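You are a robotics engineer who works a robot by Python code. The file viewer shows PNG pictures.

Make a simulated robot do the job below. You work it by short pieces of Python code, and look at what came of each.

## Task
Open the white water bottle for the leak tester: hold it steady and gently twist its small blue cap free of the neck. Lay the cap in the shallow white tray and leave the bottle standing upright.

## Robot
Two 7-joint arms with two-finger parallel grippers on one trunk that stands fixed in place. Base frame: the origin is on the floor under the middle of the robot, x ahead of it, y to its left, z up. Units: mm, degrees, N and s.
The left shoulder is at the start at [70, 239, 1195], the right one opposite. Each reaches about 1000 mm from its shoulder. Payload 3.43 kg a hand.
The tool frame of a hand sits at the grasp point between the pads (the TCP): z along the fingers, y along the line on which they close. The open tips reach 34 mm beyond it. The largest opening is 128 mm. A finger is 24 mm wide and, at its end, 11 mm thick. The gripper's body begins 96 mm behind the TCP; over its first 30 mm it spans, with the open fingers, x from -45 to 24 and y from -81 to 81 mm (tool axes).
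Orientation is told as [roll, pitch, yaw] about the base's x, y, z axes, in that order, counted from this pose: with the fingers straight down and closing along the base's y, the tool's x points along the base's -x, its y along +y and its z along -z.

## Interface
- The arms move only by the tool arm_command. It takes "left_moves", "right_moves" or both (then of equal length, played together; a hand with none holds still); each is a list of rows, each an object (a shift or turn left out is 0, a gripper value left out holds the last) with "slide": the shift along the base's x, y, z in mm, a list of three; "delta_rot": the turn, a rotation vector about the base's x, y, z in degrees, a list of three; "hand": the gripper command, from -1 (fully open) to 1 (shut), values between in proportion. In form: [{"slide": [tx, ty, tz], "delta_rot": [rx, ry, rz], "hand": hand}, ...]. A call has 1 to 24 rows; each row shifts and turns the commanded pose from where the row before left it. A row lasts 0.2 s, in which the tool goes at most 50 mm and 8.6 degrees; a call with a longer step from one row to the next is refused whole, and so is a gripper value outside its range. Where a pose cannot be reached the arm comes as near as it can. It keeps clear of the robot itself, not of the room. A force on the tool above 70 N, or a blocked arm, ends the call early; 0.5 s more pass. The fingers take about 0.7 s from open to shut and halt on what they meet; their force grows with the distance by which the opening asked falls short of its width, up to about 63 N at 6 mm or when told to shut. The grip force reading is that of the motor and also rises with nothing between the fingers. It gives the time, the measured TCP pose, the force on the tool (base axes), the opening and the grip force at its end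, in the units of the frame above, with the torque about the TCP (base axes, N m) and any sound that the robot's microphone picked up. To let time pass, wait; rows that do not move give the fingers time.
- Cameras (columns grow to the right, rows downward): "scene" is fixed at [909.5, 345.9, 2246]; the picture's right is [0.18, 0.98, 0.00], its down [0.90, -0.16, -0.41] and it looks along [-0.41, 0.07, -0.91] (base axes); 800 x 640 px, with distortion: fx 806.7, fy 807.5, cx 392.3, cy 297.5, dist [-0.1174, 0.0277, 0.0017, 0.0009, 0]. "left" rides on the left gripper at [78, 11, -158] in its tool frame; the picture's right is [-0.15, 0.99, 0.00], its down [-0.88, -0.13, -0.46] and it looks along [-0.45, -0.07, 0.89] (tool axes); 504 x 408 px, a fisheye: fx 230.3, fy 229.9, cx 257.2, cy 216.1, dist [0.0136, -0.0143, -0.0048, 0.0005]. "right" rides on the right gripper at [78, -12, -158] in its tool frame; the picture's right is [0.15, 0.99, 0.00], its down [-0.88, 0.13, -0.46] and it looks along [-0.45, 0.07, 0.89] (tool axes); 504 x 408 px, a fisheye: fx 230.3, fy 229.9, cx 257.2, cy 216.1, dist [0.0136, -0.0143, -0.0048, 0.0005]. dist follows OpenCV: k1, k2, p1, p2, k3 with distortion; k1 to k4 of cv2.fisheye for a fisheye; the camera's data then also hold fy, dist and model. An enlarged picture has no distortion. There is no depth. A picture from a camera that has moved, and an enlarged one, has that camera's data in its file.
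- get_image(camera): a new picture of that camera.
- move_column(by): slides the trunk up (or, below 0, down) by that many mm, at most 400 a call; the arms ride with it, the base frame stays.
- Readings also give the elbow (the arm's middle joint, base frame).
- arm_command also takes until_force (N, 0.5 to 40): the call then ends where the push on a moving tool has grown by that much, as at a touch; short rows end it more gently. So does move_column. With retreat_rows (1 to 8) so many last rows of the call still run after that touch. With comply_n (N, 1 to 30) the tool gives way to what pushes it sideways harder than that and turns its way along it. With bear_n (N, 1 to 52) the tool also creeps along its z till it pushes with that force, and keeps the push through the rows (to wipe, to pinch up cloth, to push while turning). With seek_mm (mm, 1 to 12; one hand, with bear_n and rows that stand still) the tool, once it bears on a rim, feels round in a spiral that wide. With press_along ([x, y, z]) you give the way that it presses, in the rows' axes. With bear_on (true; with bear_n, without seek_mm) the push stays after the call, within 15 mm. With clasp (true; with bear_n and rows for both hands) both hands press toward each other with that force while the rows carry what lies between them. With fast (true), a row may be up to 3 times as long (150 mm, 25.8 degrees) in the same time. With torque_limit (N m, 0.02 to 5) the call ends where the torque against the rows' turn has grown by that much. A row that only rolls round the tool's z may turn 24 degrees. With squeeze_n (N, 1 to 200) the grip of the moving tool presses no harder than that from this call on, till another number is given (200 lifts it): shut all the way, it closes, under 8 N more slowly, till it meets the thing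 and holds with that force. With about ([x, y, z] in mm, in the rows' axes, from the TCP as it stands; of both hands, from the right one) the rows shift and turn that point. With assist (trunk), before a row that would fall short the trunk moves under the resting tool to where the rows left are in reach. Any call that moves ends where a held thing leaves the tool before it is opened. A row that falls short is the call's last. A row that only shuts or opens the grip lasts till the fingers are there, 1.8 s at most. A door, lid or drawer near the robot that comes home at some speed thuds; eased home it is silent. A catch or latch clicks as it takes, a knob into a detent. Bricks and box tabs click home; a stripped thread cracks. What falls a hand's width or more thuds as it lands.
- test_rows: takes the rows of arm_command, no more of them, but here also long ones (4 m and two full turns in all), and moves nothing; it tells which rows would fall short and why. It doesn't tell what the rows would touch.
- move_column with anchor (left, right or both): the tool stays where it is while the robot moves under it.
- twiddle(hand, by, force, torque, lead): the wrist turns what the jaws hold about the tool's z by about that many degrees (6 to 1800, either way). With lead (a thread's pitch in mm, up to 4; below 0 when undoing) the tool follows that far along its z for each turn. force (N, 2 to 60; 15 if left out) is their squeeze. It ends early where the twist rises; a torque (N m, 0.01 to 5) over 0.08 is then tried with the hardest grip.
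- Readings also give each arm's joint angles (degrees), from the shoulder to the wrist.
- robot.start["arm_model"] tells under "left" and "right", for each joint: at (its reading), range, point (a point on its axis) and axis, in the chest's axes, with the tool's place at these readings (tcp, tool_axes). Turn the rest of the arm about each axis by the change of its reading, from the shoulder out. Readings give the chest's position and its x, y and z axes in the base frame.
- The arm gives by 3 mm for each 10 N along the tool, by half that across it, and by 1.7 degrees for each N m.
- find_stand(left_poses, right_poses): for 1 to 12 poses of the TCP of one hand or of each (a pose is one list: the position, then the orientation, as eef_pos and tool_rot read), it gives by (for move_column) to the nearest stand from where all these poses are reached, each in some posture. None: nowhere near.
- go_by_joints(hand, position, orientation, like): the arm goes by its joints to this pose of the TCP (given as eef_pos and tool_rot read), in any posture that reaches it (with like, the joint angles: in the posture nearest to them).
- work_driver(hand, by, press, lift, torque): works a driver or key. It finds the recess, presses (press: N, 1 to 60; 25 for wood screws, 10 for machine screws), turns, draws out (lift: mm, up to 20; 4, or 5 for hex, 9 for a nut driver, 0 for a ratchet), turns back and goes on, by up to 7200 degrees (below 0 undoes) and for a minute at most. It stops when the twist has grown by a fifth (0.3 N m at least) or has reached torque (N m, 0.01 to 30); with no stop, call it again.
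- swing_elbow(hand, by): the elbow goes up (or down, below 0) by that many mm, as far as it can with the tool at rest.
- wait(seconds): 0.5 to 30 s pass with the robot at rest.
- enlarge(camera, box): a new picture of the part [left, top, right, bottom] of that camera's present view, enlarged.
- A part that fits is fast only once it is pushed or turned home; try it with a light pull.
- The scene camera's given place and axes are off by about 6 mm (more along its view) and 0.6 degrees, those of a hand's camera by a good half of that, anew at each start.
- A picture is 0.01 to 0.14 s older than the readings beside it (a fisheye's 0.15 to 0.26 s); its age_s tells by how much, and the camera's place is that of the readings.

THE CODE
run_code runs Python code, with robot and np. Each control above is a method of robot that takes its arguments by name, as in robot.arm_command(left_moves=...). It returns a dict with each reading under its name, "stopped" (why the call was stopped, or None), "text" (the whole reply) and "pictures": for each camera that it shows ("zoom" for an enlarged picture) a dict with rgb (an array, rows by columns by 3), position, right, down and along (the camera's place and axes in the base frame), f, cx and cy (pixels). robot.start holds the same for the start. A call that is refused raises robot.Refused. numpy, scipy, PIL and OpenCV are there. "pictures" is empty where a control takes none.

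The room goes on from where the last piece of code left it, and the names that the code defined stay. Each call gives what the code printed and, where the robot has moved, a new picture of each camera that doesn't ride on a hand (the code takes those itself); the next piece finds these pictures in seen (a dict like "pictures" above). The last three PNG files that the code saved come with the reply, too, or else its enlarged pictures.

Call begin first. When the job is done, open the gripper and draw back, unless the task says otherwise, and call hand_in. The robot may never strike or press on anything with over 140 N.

Request:
begin()

```text
The code runs in /workdir/runs/start0.
time: 0.0
left_eef_pos: [400.5, 583.4, 1258.9]
left_tool_rot: [0.0, 0.1, 0.1]
left_ft_force: [1.1, 0.6, 0.0]
left_wrist_torque: [0.0, -0.03, -0.02]
left_width: 128.0
left_grasp_force: 0.1
left_joint angles: [9.5, 122.4, 3.8, 97.2, 123.7, -98.6, 8.2]
left_elbow: [61.0, 602.5, 1428.4]
right_eef_pos: [625.7, 95.4, 1226.8]
right_tool_rot: [-0.1, 0.1, 0.0]
right_ft_force: [0.1, 0.9, 0.2]
right_wrist_torque: [-0.03, 0.0, 0.03]
right_width: 128.1
right_grasp_force: 0.0
right_joint angles: [110.4, -2.9, -78.1, 59.6, -77.2, 109.0, -113.1]
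right_elbow: [466.8, -184.1, 1350.0]
trunk travel left (down, up): [-675.0, 265.0]
chest position: [4.3, 2.5, 1194.4]
chest axes: [[1.0, 0.0, -0.0033], [0.0, 1.0, -0.0024], [0.0033, 0.0024, 1.0]]
at 0 s; pictures: scene
```

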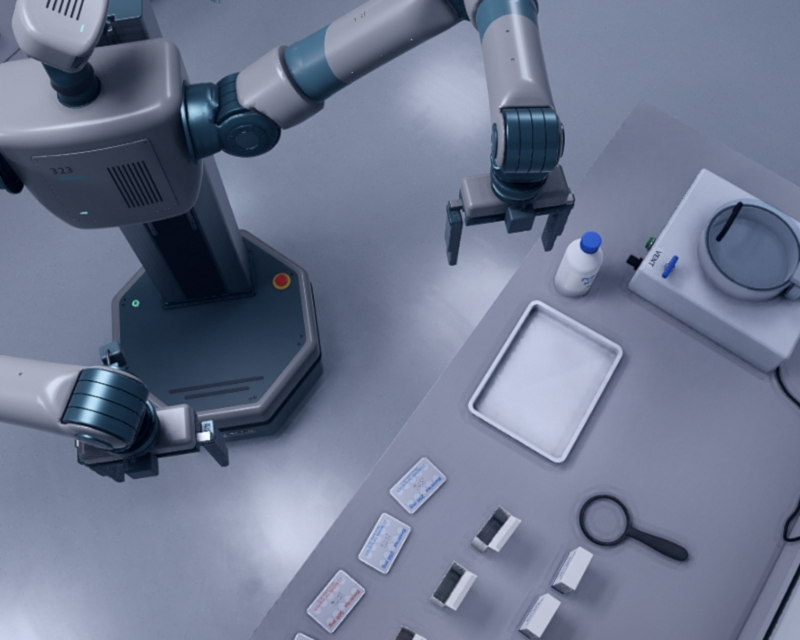

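```python
import numpy as np, cv2
from PIL import Image
print(robot.start.keys())
for k,v in robot.start.items():
    if k not in('pictures','text'): print(k,v)
def save(p,name,scale=1):
    im=Image.fromarray(p['rgb'])
    if scale!=1: im=im.resize((int(im.width*scale),int(im.height*scale)),Image.LANCZOS)
    im.save(name)
L=robot.get_image(camera='left')['pictures']['left']; R=robot.get_image(camera='right')['pictures']['right']
print({k:v for k,v in L.items() if k!='rgb'})
S0=robot.start['pictures']['scene']
print({k:v for k,v in S0.items() if k!='rgb'})
Z=robot.enlarge(camera='scene',box=[500,200,680,344])['pictures']['zoom']
print({k:v for k,v in Z.items() if k!='rgb'})
save(L,'l.png',2);save(R,'r.png',2);save(Z,'z.png')
```

```text
dict_keys(['stopped', 'text', 'time', 'left_eef_pos', 'left_tool_rot', 'left_ft_force', 'left_wrist_torque', 'left_width', 'left_grasp_force', 'left_joint angles', 'left_elbow', 'right_eef_pos', 'right_tool_rot', 'right_ft_force', 'right_wrist_torque', 'right_width', 'right_grasp_force', 'right_joint angles', 'right_elbow', 'trunk travel left (down, up)', 'chest position', 'chest axes', 'pictures', 'arm_model'])
stopped None
time 0.0
left_eef_pos [400.5, 583.4, 1258.9]
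left_tool_rot [0.0, 0.1, 0.1]
left_ft_force [1.1, 0.6, 0.0]
left_wrist_torque [0.0, -0.03, -0.02]
left_width 128.0
left_grasp_force 0.1
left_joint angles [9.5, 122.4, 3.8, 97.2, 123.7, -98.6, 8.2]
left_elbow [61.0, 602.5, 1428.4]
right_eef_pos [625.7, 95.4, 1226.8]
right_tool_rot [-0.1, 0.1, 0.0]
right_ft_force [0.1, 0.9, 0.2]
right_wrist_torque [-0.03, 0.0, 0.03]
right_width 128.1
right_grasp_force 0.0
right_joint angles [110.4, -2.9, -78.1, 59.6, -77.2, 109.0, -113.1]
right_elbow [466.8, -184.1, 1350.0]
trunk travel left (down, up) [-675.0, 265.0]
chest position [4.3, 2.5, 1194.4]
chest axes [[1.0, 0.0, -0.0033], [0.0, 1.0, -0.0024], [0.0033, 0.0024, 1.0]]
arm_model {'left': {'at': [9.47, 122.37, 3.84, 97.16, 123.72, -98.58, 8.24], 'range': [[-66.0, 170.0], [-23.0, 147.0], [-147.0, 147.0], [2.0, 144.0], [-164.0, 164.0], [-115.0, 115.0], [-172.0, 172.0]], 'point': [[66.0, 160.4, 1.0], [66.0, 236.6, 1.2], [54.5, 344.9, 69.2], [59.3, 596.7, 235.4], [165.7, 608.6, 270.2], [389.5, 576.3, 305.7], [389.9, 576.6, 250.7]], 'axis': [[0.0, -1.0, -0.0024], [0.9858, -0.0004, 0.1678], [0.0898, -0.8434, -0.5298], [0.2074, 0.5361, -0.8183], [-0.9777, 0.1412, -0.1553], [-0.142, -0.9898, -0.0062], [-0.007, -0.0052, 1.0]], 'slides': [False, False, False, False, False, False, False], 'tcp': [391.2, 577.5, 69.7], 'tool_axes': [[-1.0, -0.0013, -0.007], [-0.0013, 1.0, 0.0052], [0.007, 0.0052, -1.0]]}, 'right': {'at': [110.36, -2.93, -78.09, 59.56, -77.21, 109.02, -113.14], 'range': [[-66.0, 170.0], [-23.0, 147.0], [-147.0, 147.0], [2.0, 144.0], [-164.0, 164.0], [-115.0, 115.0], [-172.0, 172.0]], 'point': [[66.0, -166.2, 0.2], [66.0, -242.3, 0.0], [186.2, -235.9, 45.1], [462.8, -188.9, 156.1], [531.0, -110.2, 198.7], [615.9, 88.4, 274.5], [616.2, 88.6, 219.5]], 'axis': [[0.0, -1.0, -0.0024],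 [0.3511, 0.0023, -0.9363], [0.9351, 0.0503, 0.3508], [-0.3336, -0.2084, 0.9194], [0.3708, 0.8676, 0.3312], [-0.9191, 0.3941, -0.0035], [0.0054, 0.0039, -1.0]], 'slides': [False, False, False, False, False, False, False], 'tcp': [617.1, 89.3, 38.5], 'tool_axes': [[-1.0, 0.0012, -0.0054], [0.0012, 1.0, 0.0039], [0.0054, 0.0039, -1.0]]}}
{'position': array([ 320.8,  592.7, 1416.1]), 'right': array([1.443e-01, 9.895e-01, 7.000e-04]), 'down': array([ 0.8805, -0.1287,  0.4562]), 'along': array([ 0.4515, -0.0653, -0.8899]), 'f': 230.3, 'cx': 257.2, 'cy': 216.1, 'fy': 229.9, 'dist': array([ 0.0136, -0.0143, -0.0048,  0.0005]), 'model': 'fisheye', 'age_s': 0.249}
{'position': array([ 909.5,  345.9, 2246. ]), 'right': array([0.1754, 0.9845, 0.    ]), 'down': array([ 0.8962, -0.1596, -0.414 ]), 'along': array([-0.4076,  0.0726, -0.9103]), 'f': 806.7, 'cx': 392.3, 'cy': 297.5, 'fy': 807.5, 'dist': array([-0.1174,  0.0277,  0.0017,  0.0009,  0.    ]), 'model': 'radial', 'age_s': 0.047}
{'position': array([ 909.5,  345.9, 2246. ]), 'right': array([0.1754, 0.9845, 0.    ]), 'down': array([ 0.8962, -0.1596, -0.414 ]), 'along': array([-0.4076,  0.0726, -0.9103]), 'f': 3498.7, 'cx': -468.0, 'cy': 433.3, 'age_s': 0.047}
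at 0 s; pictures: l.png, r.png, z.png
```

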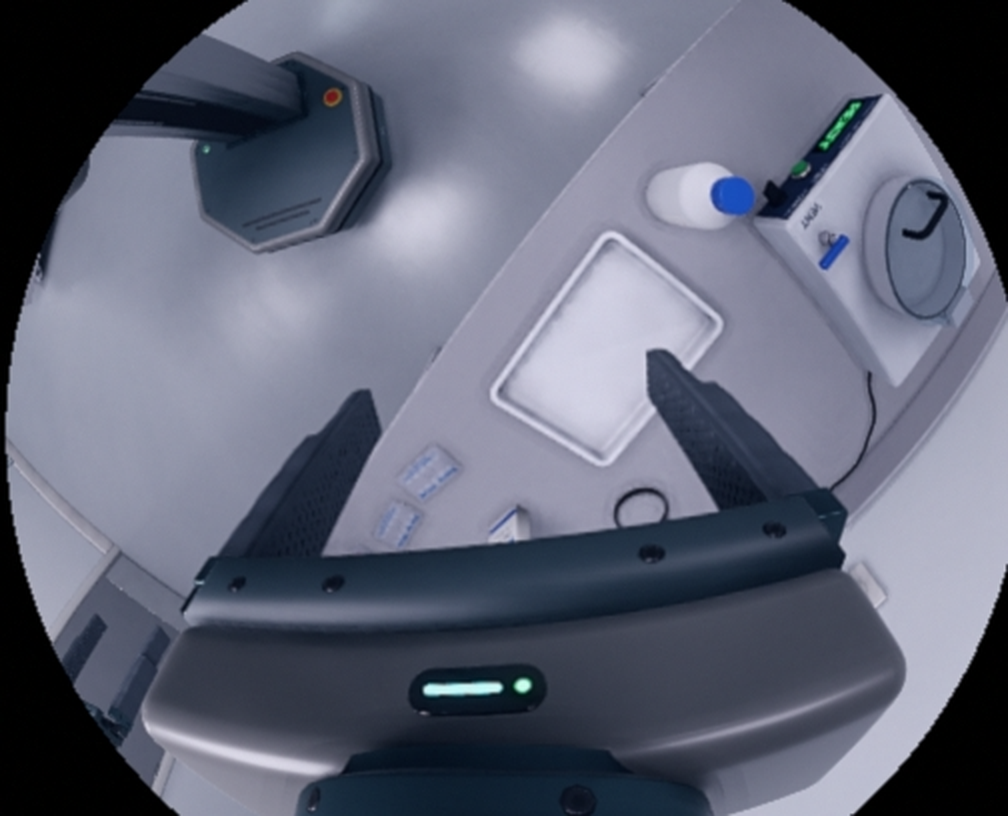

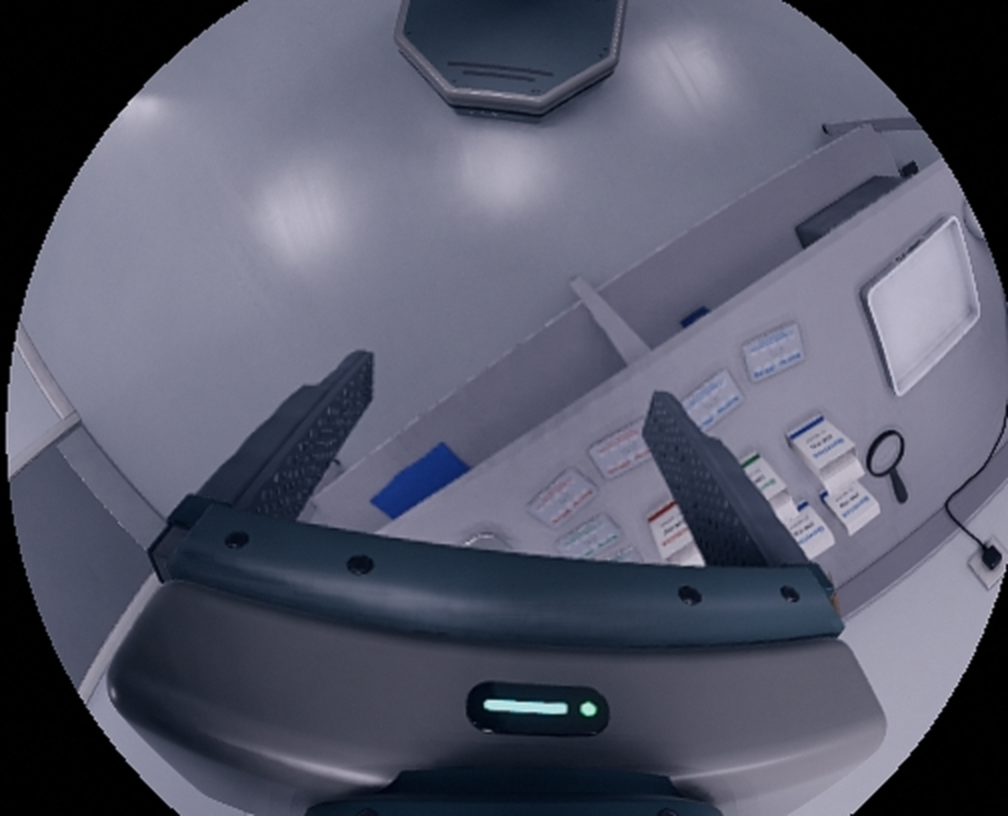

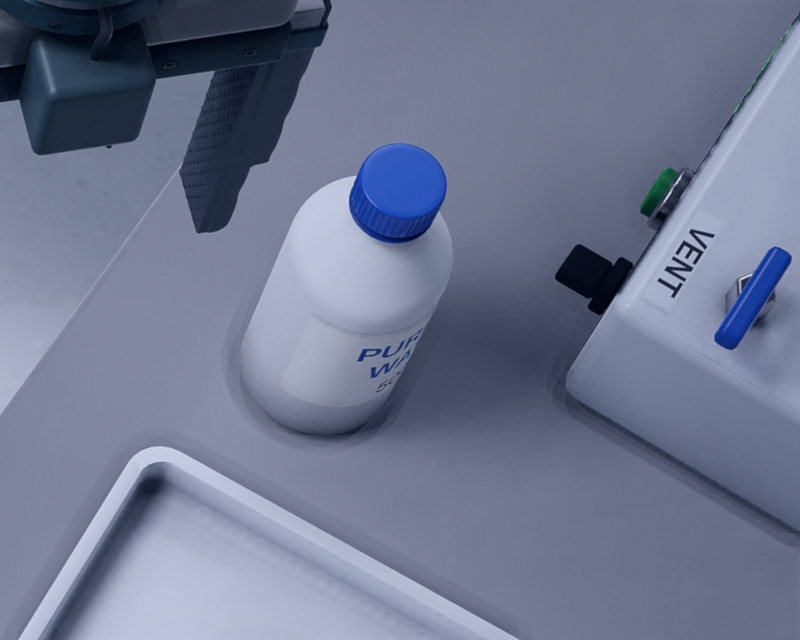

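```python
from scipy.spatial.transform import Rotation as Rot
def ray(p,u,v):
    fx=p['f'];fy=p.get('fy',fx)
    K=np.array([[fx,0,p['cx']],[0,fy,p['cy']],[0,0,1.]])
    pt=np.array([[[u,v]]],float)
    m=p.get('model')
    if m=='fisheye': x,y=cv2.fisheye.undistortPoints(pt,K,np.array(p['dist'],float))[0,0]
    elif m=='radial': x,y=cv2.undistortPoints(pt,K,np.array(p['dist'],float))[0,0]
    else: x,y=(u-p['cx'])/fx,(v-p['cy'])/fy
    d=x*np.array(p['right'])+y*np.array(p['down'])+np.array(p['along'])
    return np.array(p['position'],float),d/np.linalg.norm(d)
def proj(p,X):
    X=np.atleast_2d(np.array(X,float))-p['position']
    c=np.stack([X@p['right'],X@p['down'],X@p['along']],1)
    fx=p['f'];fy=p.get('fy',fx)
    K=np.array([[fx,0,p['cx']],[0,fy,p['cy']],[0,0,1.]])
    m=p.get('model')
    if m=='fisheye': return cv2.fisheye.projectPoints(c[None],np.zeros(3),np.zeros(3),K,np.array(p['dist'],float))[0][0]
    d=np.array(p['dist'],float) if m=='radial' else np.zeros(5)
    return cv2.projectPoints(c,np.zeros(3),np.zeros(3),K,d)[0][:,0]
def tri(*rs):
    A=np.zeros((3,3));b=np.zeros(3)
    for o,d in rs:
        M=np.eye(3)-np.outer(d,d);A+=M;b+=M@o
    X=np.linalg.solve(A,b)
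    return X.round(1),[round(float(np.linalg.norm(np.cross(X-o,d))),1) for o,d in rs]
def atz(p,u,v,z):
    o,d=ray(p,u,v);return (o+d*(z-o[2])/d[2]).round(1)
print('cap',tri(ray(Z,403,181),ray(L,736/2,196/2)))
for s,l,r in [((536,300),(610,231),(958,215)),((624,351),(724,323),(980,315)),((560,463),(602,467),(899,396)),((468,406),(490,395),(863,288))]:
    print(tri(ray(S0,*s),ray(L,l[0]/2,l[1]/2),ray(R,r[0]/2,r[1]/2)),tri(ray(S0,*s),ray(L,l[0]/2,l[1]/2)))
print('lens',tri(ray(S0,604,520),ray(L,642/2,509/2),ray(R,886/2,454/2)))
print('blister',tri(ray(S0,418,485),ray(L,430/2,475/2),ray(R,774/2,352/2)))
print('vent',tri(ray(S0,670,266),ray(L,834/2,251/2)))
print('green',tri(ray(S0,649,243),ray(L,799/2,168/2)))
```

```text
cap (array([ 316.4,  797. , 1021.8]), [6.4, 6.4])
(array([353.1, 702.6, 904.1]), [10.7, 8.8, 5.4]) (array([353.9, 705.3, 891.6]), [9.0, 9.0])
(array([475.6, 840.7, 894.2]), [8.2, 8.5, 6.2]) (array([477.9, 845.9, 877.7]), [6.3, 6.3])
(array([653.5, 671.3, 901.4]), [8.6, 9.2, 4.5]) (array([656.8, 671.4, 894.4]), [8.2, 8.2])
(array([528.3, 538.6, 894.5]), [8.8, 6.5, 5.2]) (array([530.5, 539.5, 900.7]), [7.0, 7.0])
lens (array([757.7, 730.8, 874.3]), [5.4, 7.7, 4.9])
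blister (array([644.7, 431.7, 877.8]), [5.8, 5.1, 1.4])
vent (array([371.7, 939.3, 981.3]), [4.3, 4.3])
green (array([274.7, 961.1, 883.3]), [3.8, 3.8])
at 0 s; pictures: none, as the robot has not moved
```

```python
R0=np.diag([-1.,1,-1])
def Rm(rpy): return Rot.from_euler('xyz',rpy,degrees=True).as_matrix()@R0
def rpy(R): return Rot.from_matrix(R@R0).as_euler('xyz',degrees=True)
st={k:v for k,v in robot.start.items()}
def upd(r):
    for k,v in r.items():
        if k not in('pictures',): st[k]=v
    return r
def show(r,hands=('left','right')):
    print('t',r.get('time'),'stopped',r.get('stopped'))
    for h in hands:
        print(' ',h,r.get(h+'_eef_pos'),r.get(h+'_tool_rot'),'F',r.get(h+'_ft_force'),'T',r.get(h+'_wrist_torque'),'w',r.get(h+'_width'),'g',r.get(h+'_grasp_force'),'q',r.get(h+'_joint angles'),'el',r.get(h+'_elbow'))
    for l in r['text'].split('\n'):
        if 'sound' in l.lower() or 'short' in l.lower() or 'heard' in l.lower(): print('  !!',l)
def mkrows(p0,Ra,p1,Rb,step=30,astep=6,hand=None,ease=True):
    dp=np.array(p1,float)-np.array(p0,float); rv=Rot.from_matrix(Rb@Ra.T).as_rotvec(degrees=True)
    n=max(1,int(np.ceil(max(np.linalg.norm(dp)/step,np.linalg.norm(rv)/astep))))
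    w=np.ones(n)
    if ease and n>=2: w=np.concatenate([[.25,.6],np.ones(n-1),[.6,.25]])
    w=w/w.sum()
    rows=[{'slide':(dp*x).tolist(),'delta_rot':(rv*x).tolist()} for x in w]
    if hand is not None:
        for r in rows: r['hand']=hand
    return rows
def goto(h,p=None,o=None,step=30,astep=6,hand=None,quiet=False,**kw):
    p0=np.array(st[h+'_eef_pos']);Ra=Rm(st[h+'_tool_rot'])
    p1=p0 if p is None else np.array(p,float)
    Rb=Ra if o is None else (Rm(o) if np.shape(o)==(3,) else o)
    rows=mkrows(p0,Ra,p1,Rb,step,astep,hand)
    for i in range(0,len(rows),24):
        r=upd(robot.arm_command(**{h+'_moves':rows[i:i+24]},**kw))
        if r['stopped']: break
    if not quiet or r['stopped']: show(r,(h,))
    return r
def pic(c): return robot.get_image(camera=c)['pictures'][c]
def ortho(p,z,x0,x1,y0,y1,s=1.5,name=None,grid=50):
    # picture: up=+x, right=-y
    H=int((x1-x0)*s);W=int((y1-y0)*s)
    X=x1-np.arange(H)/s;Y=y1-np.arange(W)/s
    P=np.stack([np.repeat(X,W),np.tile(Y,H),np.full(H*W,z)],1)
    uv=proj(p,P).reshape(H,W,2).astype(np.float32)
    im=cv2.remap(p['rgb'],uv[...,0],uv[...,1],cv2.INTER_CUBIC)
    im=np.ascontiguousarray(im)
    if grid:
        ov=im.copy()
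        for x in range(int(np.ceil(x0/grid)*grid),int(x1),grid):
            cv2.line(ov,(0,int((x1-x)*s)),(W,int((x1-x)*s)),(255,255,0),1);cv2.putText(im,str(x),(2,int((x1-x)*s)-2),0,.4,(255,0,0),1)
        for y in range(int(np.ceil(y0/grid)*grid),int(y1),grid):
            cv2.line(ov,(int((y1-y)*s),0),(int((y1-y)*s),H),(255,255,0),1);cv2.putText(im,str(y),(int((y1-y)*s)+2,12),0,.4,(255,0,0),1)
        im=cv2.addWeighted(im,.75,ov,.25,0)
    if name: Image.fromarray(im).save(name)
    return im
ortho(S0,875,150,850,250,1050,1.3,'o.png')
r=goto('left',[330,720,1200],[0,0,0])
print(r['text'])
L1=pic('left');save(L1,'l1.png',2)
```

```text
t 3.1 stopped None
  left [329.0, 720.0, 1200.6] [0.0, 0.1, 0.1] F [0.6, -0.1, 0.0] T [-0.02, -0.03, 0.02] w 128.0 g 0.0 q [30.2, 116.3, -21.5, 89.5, 112.7, -100.7, -9.9] el [7.8, 629.1, 1364.3]
time: 3.1
left_eef_pos: [329.0, 720.0, 1200.6]
left_tool_rot: [0.0, 0.1, 0.1]
left_ft_force: [0.6, -0.1, 0.0]
left_wrist_torque: [-0.02, -0.03, 0.02]
left_width: 128.0
left_grasp_force: 0.0
left_joint angles: [30.2, 116.3, -21.5, 89.5, 112.7, -100.7, -9.9]
left_elbow: [7.8, 629.1, 1364.3]
right_eef_pos: [625.8, 94.9, 1226.9]
right_tool_rot: [-0.1, 0.1, 0.0]
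right_ft_force: [-0.6, -0.2, 0.1]
right_wrist_torque: [0.02, 0.0, 0.0]
right_width: 128.1
right_grasp_force: 0.1
right_joint angles: [110.4, -2.9, -78.1, 59.4, -77.2, 109.1, -113.3]
right_elbow: [467.1, -187.0, 1349.1]
left joints allow a turn about the tool's z of: [160.0, -210.0]
trunk travel left (down, up): [-675.0, 265.0]
chest position: [3.9, 2.8, 1194.1]
chest axes: [[1.0, 0.0, -0.003], [0.0, 1.0, -0.0027], [0.003, 0.0027, 1.0]]
at 3 s; pictures: scene, o.png, l1.png
```

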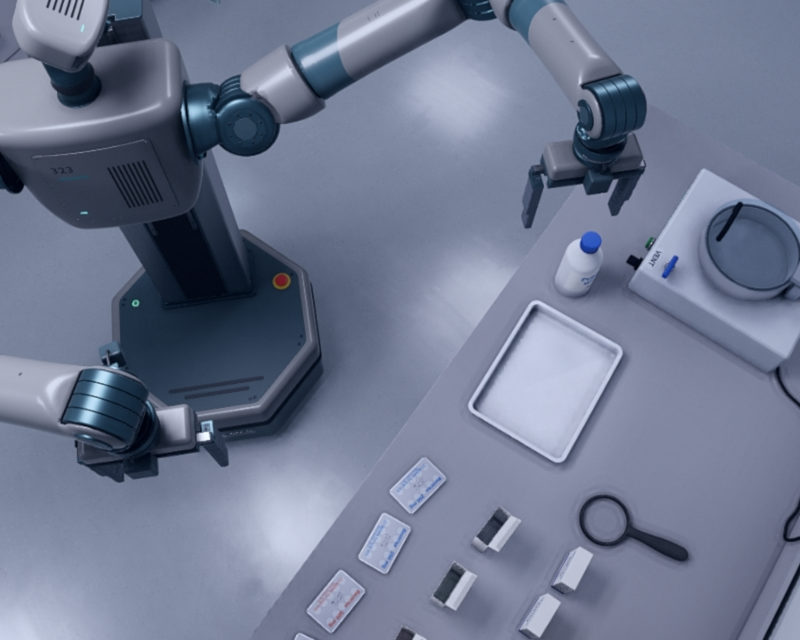

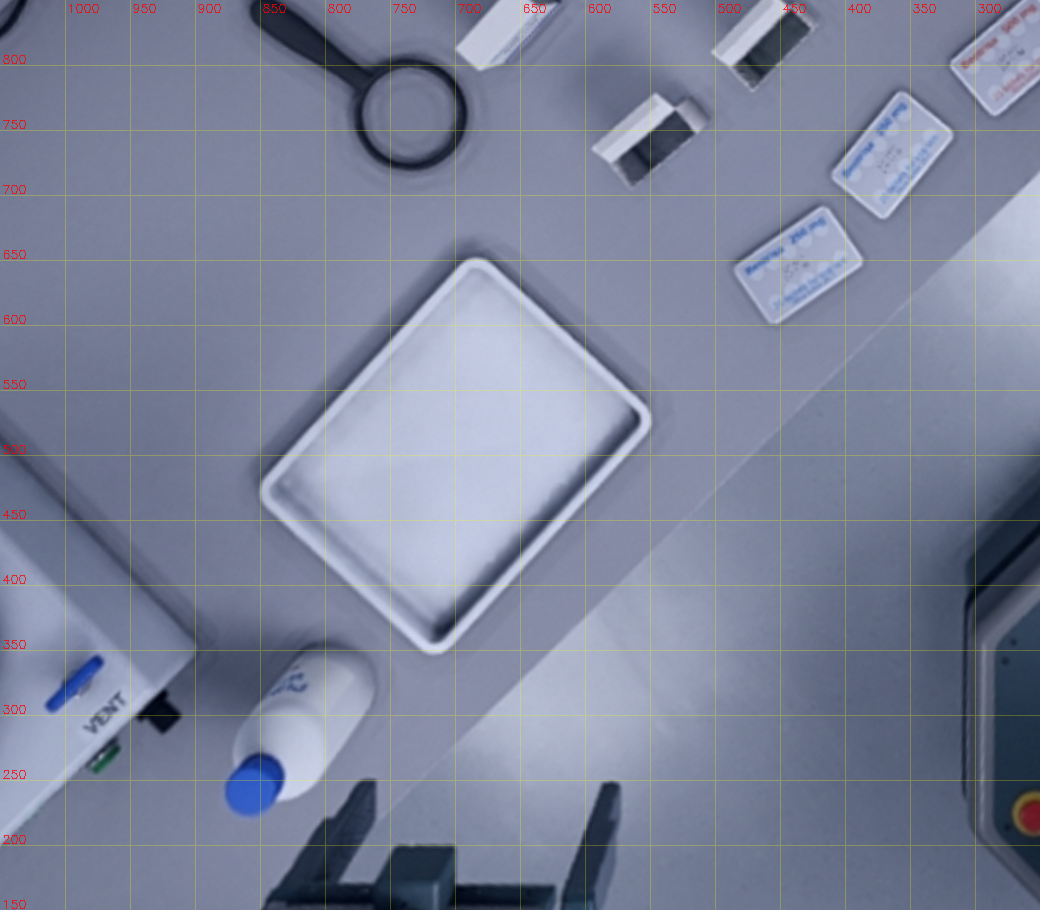

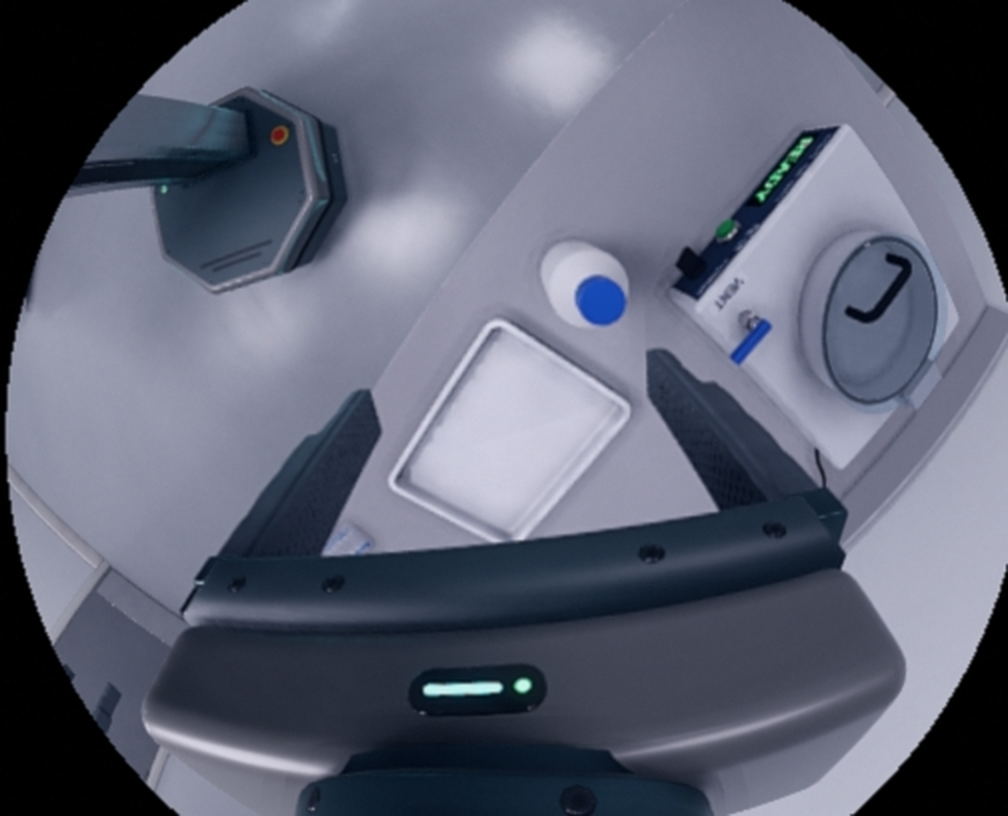

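```python
r=goto('left',[250,730,1130],[0,0,44])
L2=pic('left');save(L2,'l2.png',2)
r=goto('left',[316,797,1110],[0,0,44])
L3=pic('left');save(L3,'l3.png',2)
def bluemask(p):
    a=p['rgb'].astype(float)
    return ((a[...,2]-a[...,0])>70)&((a[...,2]-a[...,1])>40)
for p in (L,L1,L2,L3):
    n,lab,stt,cen=cv2.connectedComponentsWithStats(bluemask(p).astype(np.uint8))
    print([(cen[i].round(1).tolist(),int(stt[i,4])) for i in range(1,n) if stt[i,4]>100])
def side(az,tilt=0):
    a=np.radians(az);t=np.radians(tilt)
    z=np.array([np.cos(a)*np.cos(t),np.sin(a)*np.cos(t),-np.sin(t)])
    x=np.array([np.cos(a)*np.sin(t),np.sin(a)*np.sin(t),np.cos(t)])
    return np.stack([x,np.cross(z,x),z],1)
for az in (45,55):
    o=rpy(side(az));print(o)
    print(robot.find_stand(right_poses=[[578,512,930,*o.tolist()]],left_poses=[[578,512,1030,0,0,0]])['text'])
```

```text
t 5.7 stopped None
  left [249.0, 729.3, 1130.6] [0.0, -0.1, 44.0] F [0.8, 0.3, 0.6] T [-0.01, 0.02, -0.01] w 128.0 g 0.0 q [42.4, 125.8, -48.0, 100.2, 115.2, -85.7, 27.4] el [-68.5, 597.2, 1379.0]
t 7.5 stopped None
  left [315.9, 796.3, 1110.5] [0.0, 0.2, 44.1] F [0.1, 0.5, 0.3] T [0.0, 0.04, 0.0] w 128.0 g 0.1 q [31.7, 113.8, -37.2, 81.9, 110.3, -89.7, 22.2] el [10.1, 637.1, 1339.3]
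[([366.3, 97.5], 355), ([416.6, 125.7], 105)]
[([299.9, 150.0], 493), ([375.0, 170.5], 167)]
[([259.9, 241.6], 605)]
[([245.2, 181.6], 903), ([303.4, 256.3], 251)]
solution.py:74: UserWarning: Gimbal lock detected. Setting third angle to zero since it is not possible to uniquely determine all angles.
[135.  90.   0.]
by: None
[125.  90.   0.]
by: None
at 8 s; pictures: scene, l2.png, l3.png
```

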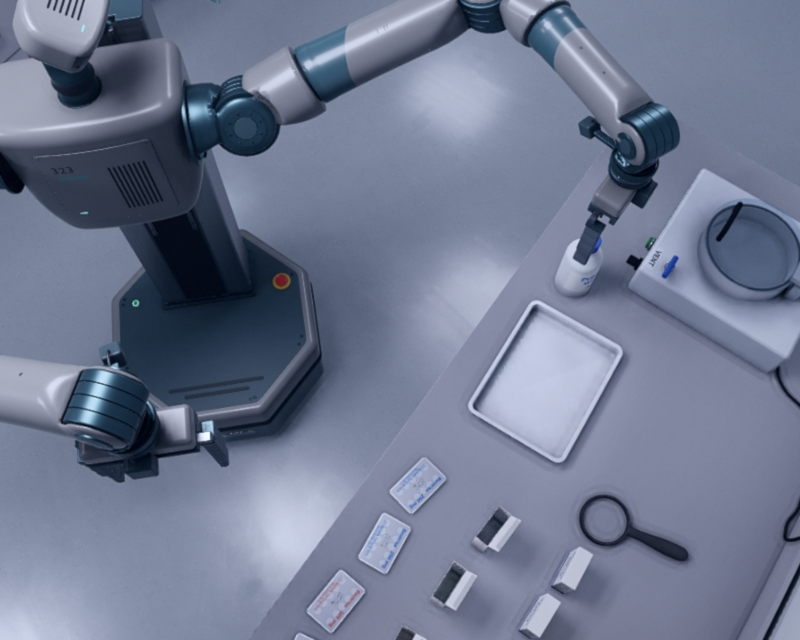

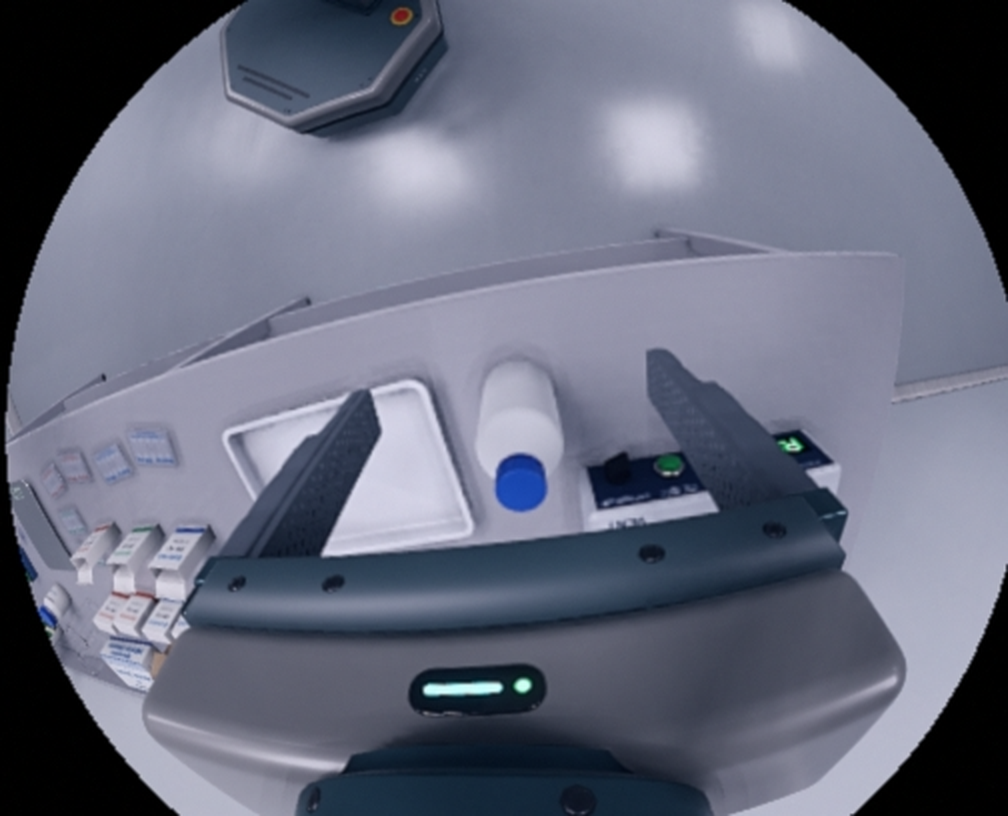

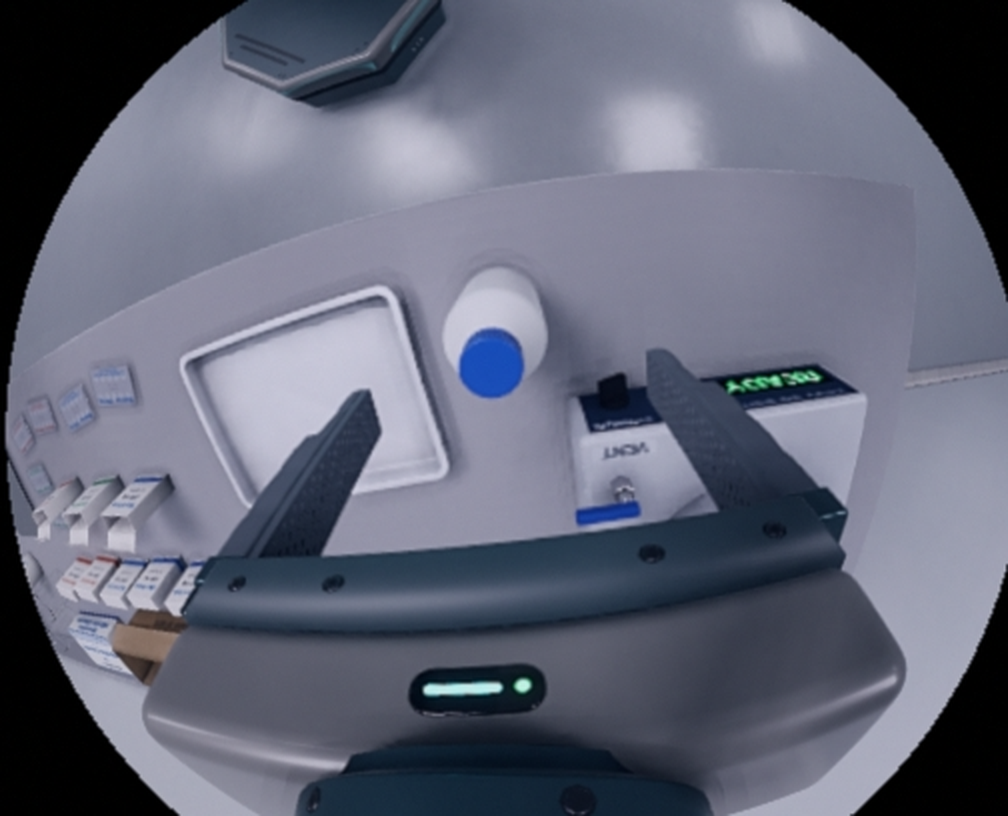

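```python
import warnings;warnings.filterwarnings('ignore')
print('cap blob',tri(ray(L,366.3,97.5),ray(L1,299.9,150),ray(L2,259.9,241.6),ray(L3,245.2,181.6)))
print('tray c1',tri(ray(L,610/2,231/2),ray(L1,497/2,319/2),ray(L2,421/2,381/2),ray(L3,389/2,287/2)))
print('tray c4',tri(ray(L,490/2,395/2),ray(L1,388/2,482/2),ray(L2,223/2,434/2),ray(L3,180/2,357/2)))
print('blister',tri(ray(L,430/2,475/2),ray(L2,152/2,447/2),ray(L3,113/2,385/2),ray(R,774/2,352/2)))
print('left',robot.find_stand(left_poses=[[578,512,1030,0,0,0]])['text'])
print('left',robot.find_stand(left_poses=[[316,797,960,0,0,44]])['text'])
for P_ in ([578,512,930],[540,460,930],[500,400,930]):
  for az in (45,56,70):
    for tilt in (0,15,30):
        out=[]
        for flip in (0,1):
            Rr=side(az,tilt)
            if flip: Rr=Rr@np.diag([-1,-1,1.])
            out.append(robot.find_stand(right_poses=[[*P_,*rpy(Rr).tolist()]])['text'])
        print(P_,az,tilt,out)
```

```text
cap blob (array([ 319.4,  782.7, 1033.9]), [2.9, 1.2, 1.3, 4.2])
tray c1 (array([354.6, 697.2, 895.3]), [3.0, 0.6, 1.1, 3.3])
tray c4 (array([529.1, 536.3, 902.2]), [3.7, 2.4, 4.1, 1.9])
blister (array([644.1, 430.8, 879. ]), [4.0, 3.6, 1.3, 1.1])
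left by: 0.0
left by: 0.0
[578, 512, 930] 45 0 ['by: None', 'by: None']
[578, 512, 930] 45 15 ['by: None', 'by: None']
[578, 512, 930] 45 30 ['by: None', 'by: None']
[578, 512, 930] 56 0 ['by: None', 'by: None']
[578, 512, 930] 56 15 ['by: None', 'by: None']
[578, 512, 930] 56 30 ['by: None', 'by: None']
[578, 512, 930] 70 0 ['by: -200.0', 'by: -200.0']
[578, 512, 930] 70 15 ['by: None', 'by: None']
[578, 512, 930] 70 30 ['by: None', 'by: None']
[540, 460, 930] 45 0 ['by: -100.0', 'by: -300.0']
[540, 460, 930] 45 15 ['by: None', 'by: None']
[540, 460, 930] 45 30 ['by: None', 'by: None']
[540, 460, 930] 56 0 ['by: -200.0', 'by: -200.0']
[540, 460, 930] 56 15 ['by: -200.0', 'by: -200.0']
[540, 460, 930] 56 30 ['by: -100.0', 'by: -100.0']
[540, 460, 930] 70 0 ['by: -200.0', 'by: -200.0']
[540, 460, 930] 70 15 ['by: -200.0', 'by: -200.0']
[540, 460, 930] 70 30 ['by: -100.0', 'by: -100.0']
[500, 400, 930] 45 0 ['by: 0.0', 'by: 0.0']
[500, 400, 930] 45 15 ['by: 0.0', 'by: 0.0']
[500, 400, 930] 45 30 ['by: 0.0', 'by: 0.0']
[500, 400, 930] 56 0 ['by: 0.0', 'by: 0.0']
[500, 400, 930] 56 15 ['by: 0.0', 'by: 0.0']
[500, 400, 930] 56 30 ['by: 0.0', 'by: 0.0']
[500, 400, 930] 70 0 ['by: 0.0', 'by: 0.0']
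[500, 400, 930] 70 15 ['by: 0.0', 'by: 0.0']
[500, 400, 930] 70 30 ['by: 0.0', 'by: 0.0']
at 8 s; pictures: scene
```

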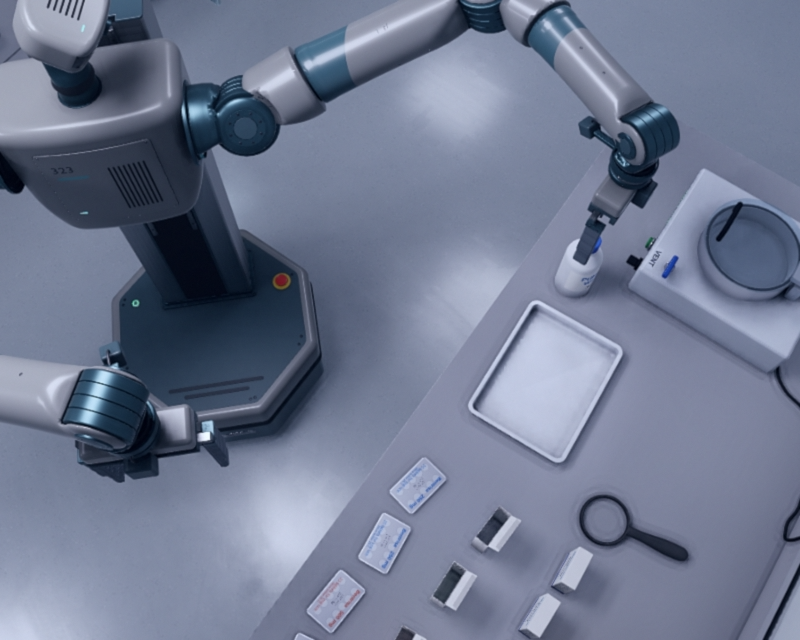

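```python
r=goto('left',[316,797,1140],[0,0,44],quiet=True)
r=goto('left',[520,560,1110],[0,0,44])
L4=pic('left')
r=goto('left',[600,500,1020],[0,0,44])
L5=pic('left');save(L5,'l5.png',2)
a=ortho(L4,878,430,730,370,670,2.2);b=ortho(L5,878,430,730,370,670,2.2)
Image.fromarray(np.hstack([a,b])).save('o.png')
```

```text
t 11.5 stopped None
  left [518.3, 561.6, 1109.5] [0.1, -0.1, 44.0] F [0.3, 1.0, -0.1] T [0.0, 0.01, 0.01] w 128.0 g 0.0 q [-20.2, 122.3, 12.8, 95.6, 119.2, -77.7, 55.9] el [179.6, 598.7, 1402.5]
t 13.6 stopped None
  left [600.5, 497.5, 1021.7] [0.0, -0.1, 44.0] F [-1.4, -0.2, -0.3] T [0.01, -0.03, 0.01] w 128.0 g 0.1 q [-42.1, 131.2, 21.2, 90.9, 121.9, -64.1, 60.2] el [288.2, 554.8, 1391.7]
at 14 s; pictures: scene, l5.png, o.png
```

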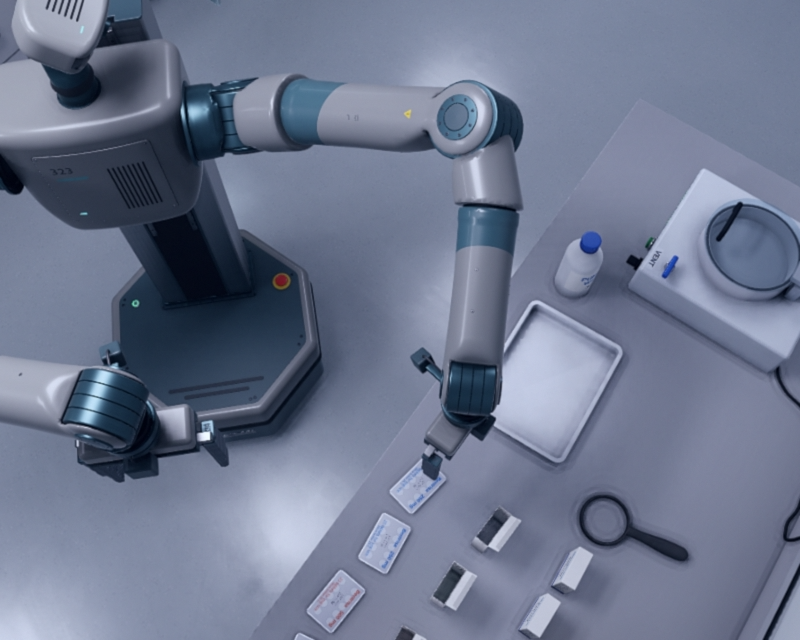

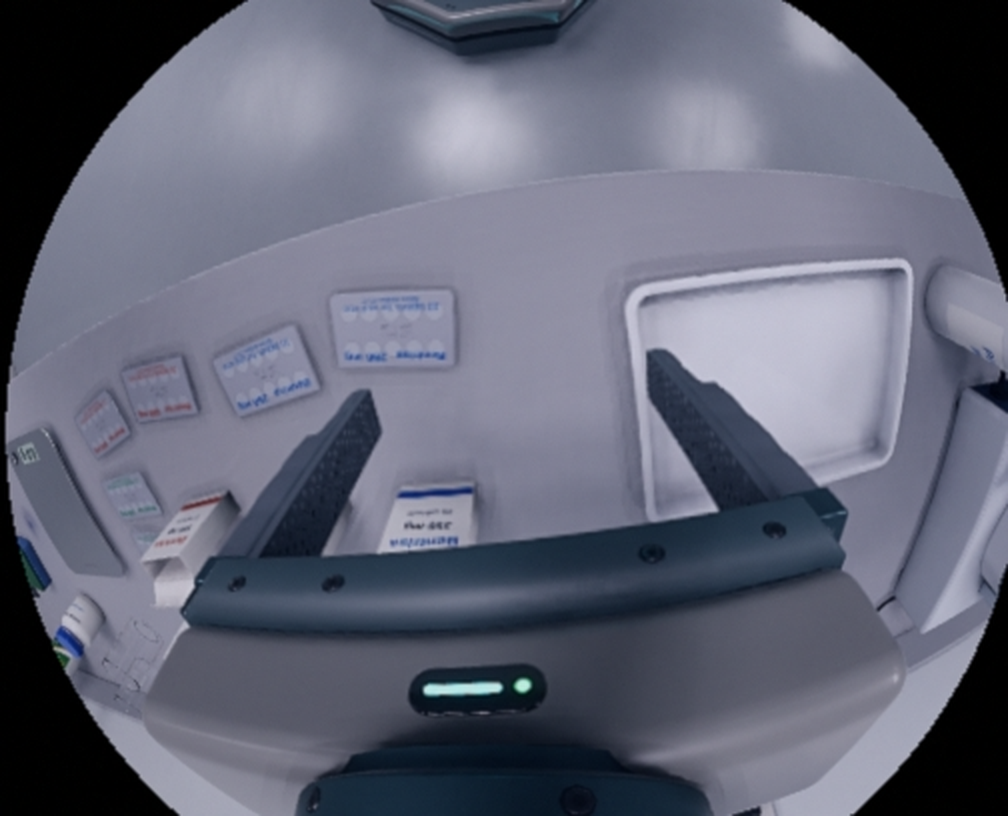

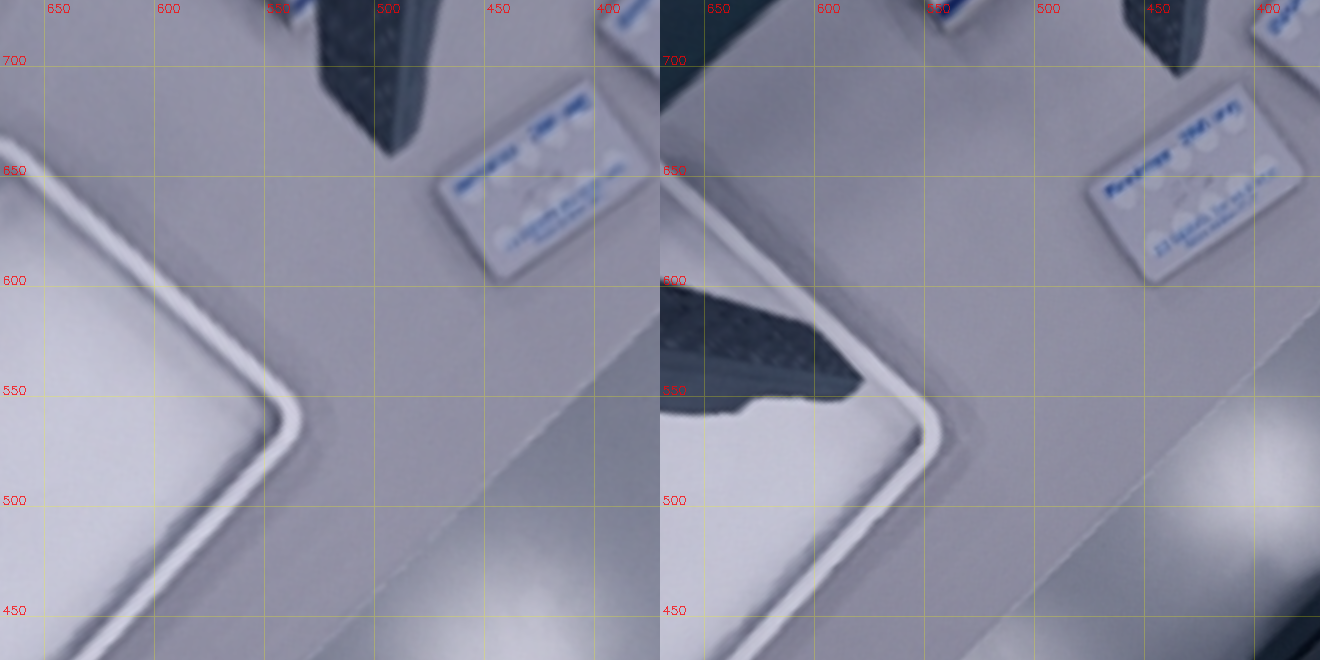

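```python
from scipy.optimize import least_squares
AM=robot.start['arm_model']
def fk(h,q,dz=0):
    m=AM[h];Rr=np.eye(3);t=np.zeros(3);pts=[]
    for i in range(7):
        a=np.array(m['axis'][i]);a=a/np.linalg.norm(a);p=np.array(m['point'][i])
        pts.append(Rr@p+t)
        Ri=Rot.from_rotvec(a*np.radians(q[i]-m['at'][i])).as_matrix()
        t=Rr@(p-Ri@p)+t;Rr=Rr@Ri
    C=np.array(robot.start['chest axes']).T;c=np.array(robot.start['chest position'])+[0,0,dz]
    return C@(Rr@np.array(m['tcp'])+t)+c, C@Rr@np.array(m['tool_axes']).T,[C@p+c for p in pts]
print(fk('left',st['left_joint angles'])[:2],st['left_eef_pos'])
print(fk('right',st['right_joint angles'])[:2],st['right_eef_pos'])
def ik(h,P,Rr,q0,dz=0,wm=0.02):
    rg=np.array(AM[h]['range'])
    def f(q):
        p,Rq,_=fk(h,q,dz)
        mar=np.minimum(q-rg[:,0],rg[:,1]-q)
        return np.concatenate([p-P,3*Rot.from_matrix(Rq@Rr.T).as_rotvec(degrees=True),wm*np.maximum(0,30-mar)])
    s=least_squares(f,np.clip(q0,rg[:,0]+.1,rg[:,1]-.1),bounds=(rg[:,0],rg[:,1]),max_nfev=60)
    q=s.x;return q.round(0),round(float(np.linalg.norm(s.fun[:6])),1),fk(h,q,dz)[2][3].round(0)
P=np.array([558,483,935.])
for dz in (-100,-200,-280):
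  for az in (55,65,75):
    for tilt in (0,):
        print(dz,az,tilt,ik('right',P,side(az,tilt),[90,-10,-80,50,0,0,0],dz), robot.find_stand(right_poses=[[*P.tolist(),*rpy(side(az,tilt)).tolist()]],left_poses=[[558,483,1030,0,0,44]])['text'] if dz==-100 else '')
```

```text
(array([ 596.70594502,  494.89128595, 1025.0011352 ]), array([[-0.71993019, -0.69401002,  0.00808817],
       [-0.694042  ,  0.71998022,  0.00395121],
       [-0.00855841, -0.00275939, -1.00000583]])) [600.5, 497.5, 1021.7]
(array([ 620.03218771,   92.34347291, 1232.25237524]), array([[-1.00001906e+00,  6.95019893e-04,  1.70267502e-03],
       [ 6.66271283e-04,  1.00001096e+00,  1.39609748e-04],
       [-1.70725365e-03,  1.34298703e-04, -1.00002905e+00]])) [626.5, 94.4, 1228.6]
-100 55 0 (array([ 66., -22., -90.,  73., -22., -40., -93.]), 0.0, array([421., -48., 936.])) by: -200.0
-100 65 0 (array([ 68., -19., -90.,  72., -21., -26., -91.]), 0.0, array([435., -68., 945.])) by: -200.0
-100 75 0 (array([ 69., -18., -90.,  68., -28., -11., -82.]), 0.0, array([443., -78., 955.])) by: -200.0
-200 55 0 (array([ 80., -22., -90.,  78.,  -8., -45., -92.]), 0.0, array([449., -47., 930.])) 
-200 65 0 (array([ 81., -19., -90.,  77.,  -7., -31., -92.]), 0.0, array([460., -69., 935.])) 
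-200 75 0 (array([ 82., -17., -90.,  73.,  -8., -15., -90.]), 0.0, array([466., -82., 939.])) 
-280 55 0 (array([ 93., -22., -90.,  79.,   3., -46., -89.]), 0.0, array([454., -47., 937.])) 
-280 65 0 (array([ 93., -19., -90.,  77.,   2., -32., -89.]), 0.0, array([464., -69., 935.])) 
-280 75 0 (array([ 93., -17., -90.,  74.,   3., -16., -90.]), 0.0, array([470., -82., 934.]))
at 14 s; pictures: scene
```

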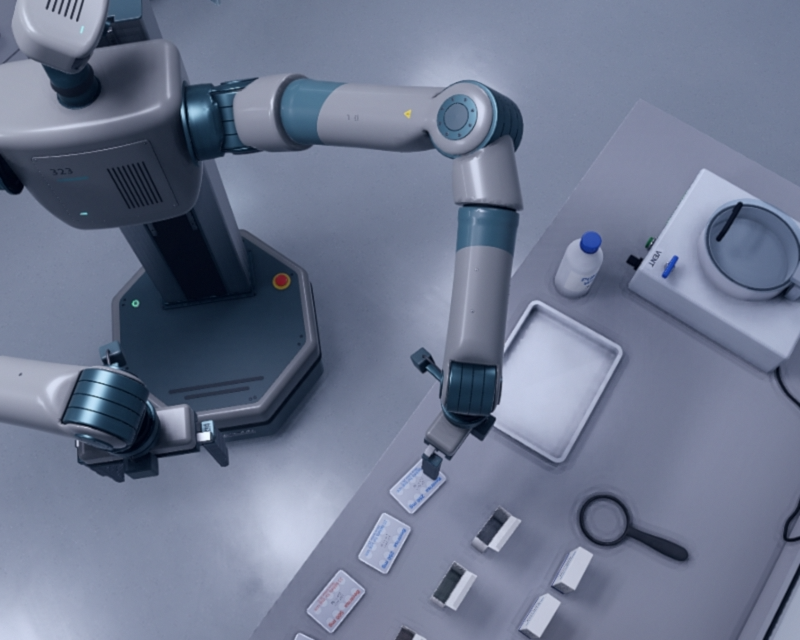

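```python
r=goto('left',[560,540,1140],[0,0,44],quiet=True)
r=goto('left',[319,783,1140],[0,0,44],quiet=True)
r=goto('left',[319,783,1105],[0,0,44],quiet=True)
def zoomat(cam,X,half=45):
    p=pic(cam);u,v=proj(p,X)[0]
    box=[int(u-half*1.235),int(v-half),int(u+half*1.235),int(v+half)]
    z=robot.enlarge(camera=cam,box=box)['pictures']['zoom']
    z['tcp']=np.array(st[cam+'_eef_pos']);z['R']=Rm(st[cam+'_tool_rot'])
    return z
ZS=[]
for yaw in (44,-46,0,90):
    r=goto('left',[319,783,1105],[0,0,yaw],astep=8)
    upd(robot.wait(seconds=0.5))
    ZS.append(zoomat('left',[319,783,1020]))
r=goto('left',[319,783,1105],[0,0,44],astep=8)
print([z['rgb'].shape for z in ZS])
Image.fromarray(np.vstack([np.hstack([ZS[0]['rgb'],ZS[1]['rgb']]),np.hstack([ZS[2]['rgb'],ZS[3]['rgb']])])).save('z.png')
```

```text
t 21.0 stopped None
  left [319.6, 783.8, 1105.0] [-0.1, -0.1, 44.0] F [-0.2, -0.2, 0.0] T [-0.05, -0.02, 0.05] w 128.0 g 0.0 q [35.4, 112.5, -37.8, 84.8, 108.0, -91.0, 25.5] el [6.9, 645.1, 1326.9]
t 25.2 stopped None
  left [320.0, 782.3, 1107.0] [0.0, 0.0, -46.3] F [0.0, 0.8, -0.6] T [-0.04, 0.01, 0.02] w 128.0 g 0.1 q [43.6, 108.9, -39.1, 85.0, 103.0, -96.8, -63.0] el [3.2, 651.0, 1299.6]
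t 28.0 stopped None
  left [318.7, 781.7, 1104.5] [0.1, 0.3, 0.1] F [0.1, 0.6, -0.1] T [0.0, 0.01, 0.01] w 128.0 g 0.2 q [39.1, 110.6, -38.4, 84.9, 105.4, -94.0, -17.5] el [6.1, 649.3, 1311.5]
t 31.8 stopped None
  left [318.4, 782.6, 1105.3] [0.5, 0.0, 89.9] F [0.5, -0.1, -0.5] T [-0.01, 0.01, -0.02] w 128.0 g 0.0 q [30.1, 114.9, -37.7, 84.8, 111.4, -87.5, 70.1] el [10.9, 635.5, 1350.8]
t 34.7 stopped None
  left [320.5, 782.6, 1106.0] [-0.1, -0.2, 44.1] F [0.0, 0.2, -0.8] T [0.01, 0.01, 0.0] w 128.0 g 0.1 q [36.1, 112.3, -38.5, 85.2, 107.6, -90.9, 25.8] el [3.8, 644.6, 1325.2]
[(504, 504, 3), (504, 504, 3), (504, 504, 3), (504, 504, 3)]
at 35 s; pictures: scene, z.png
```

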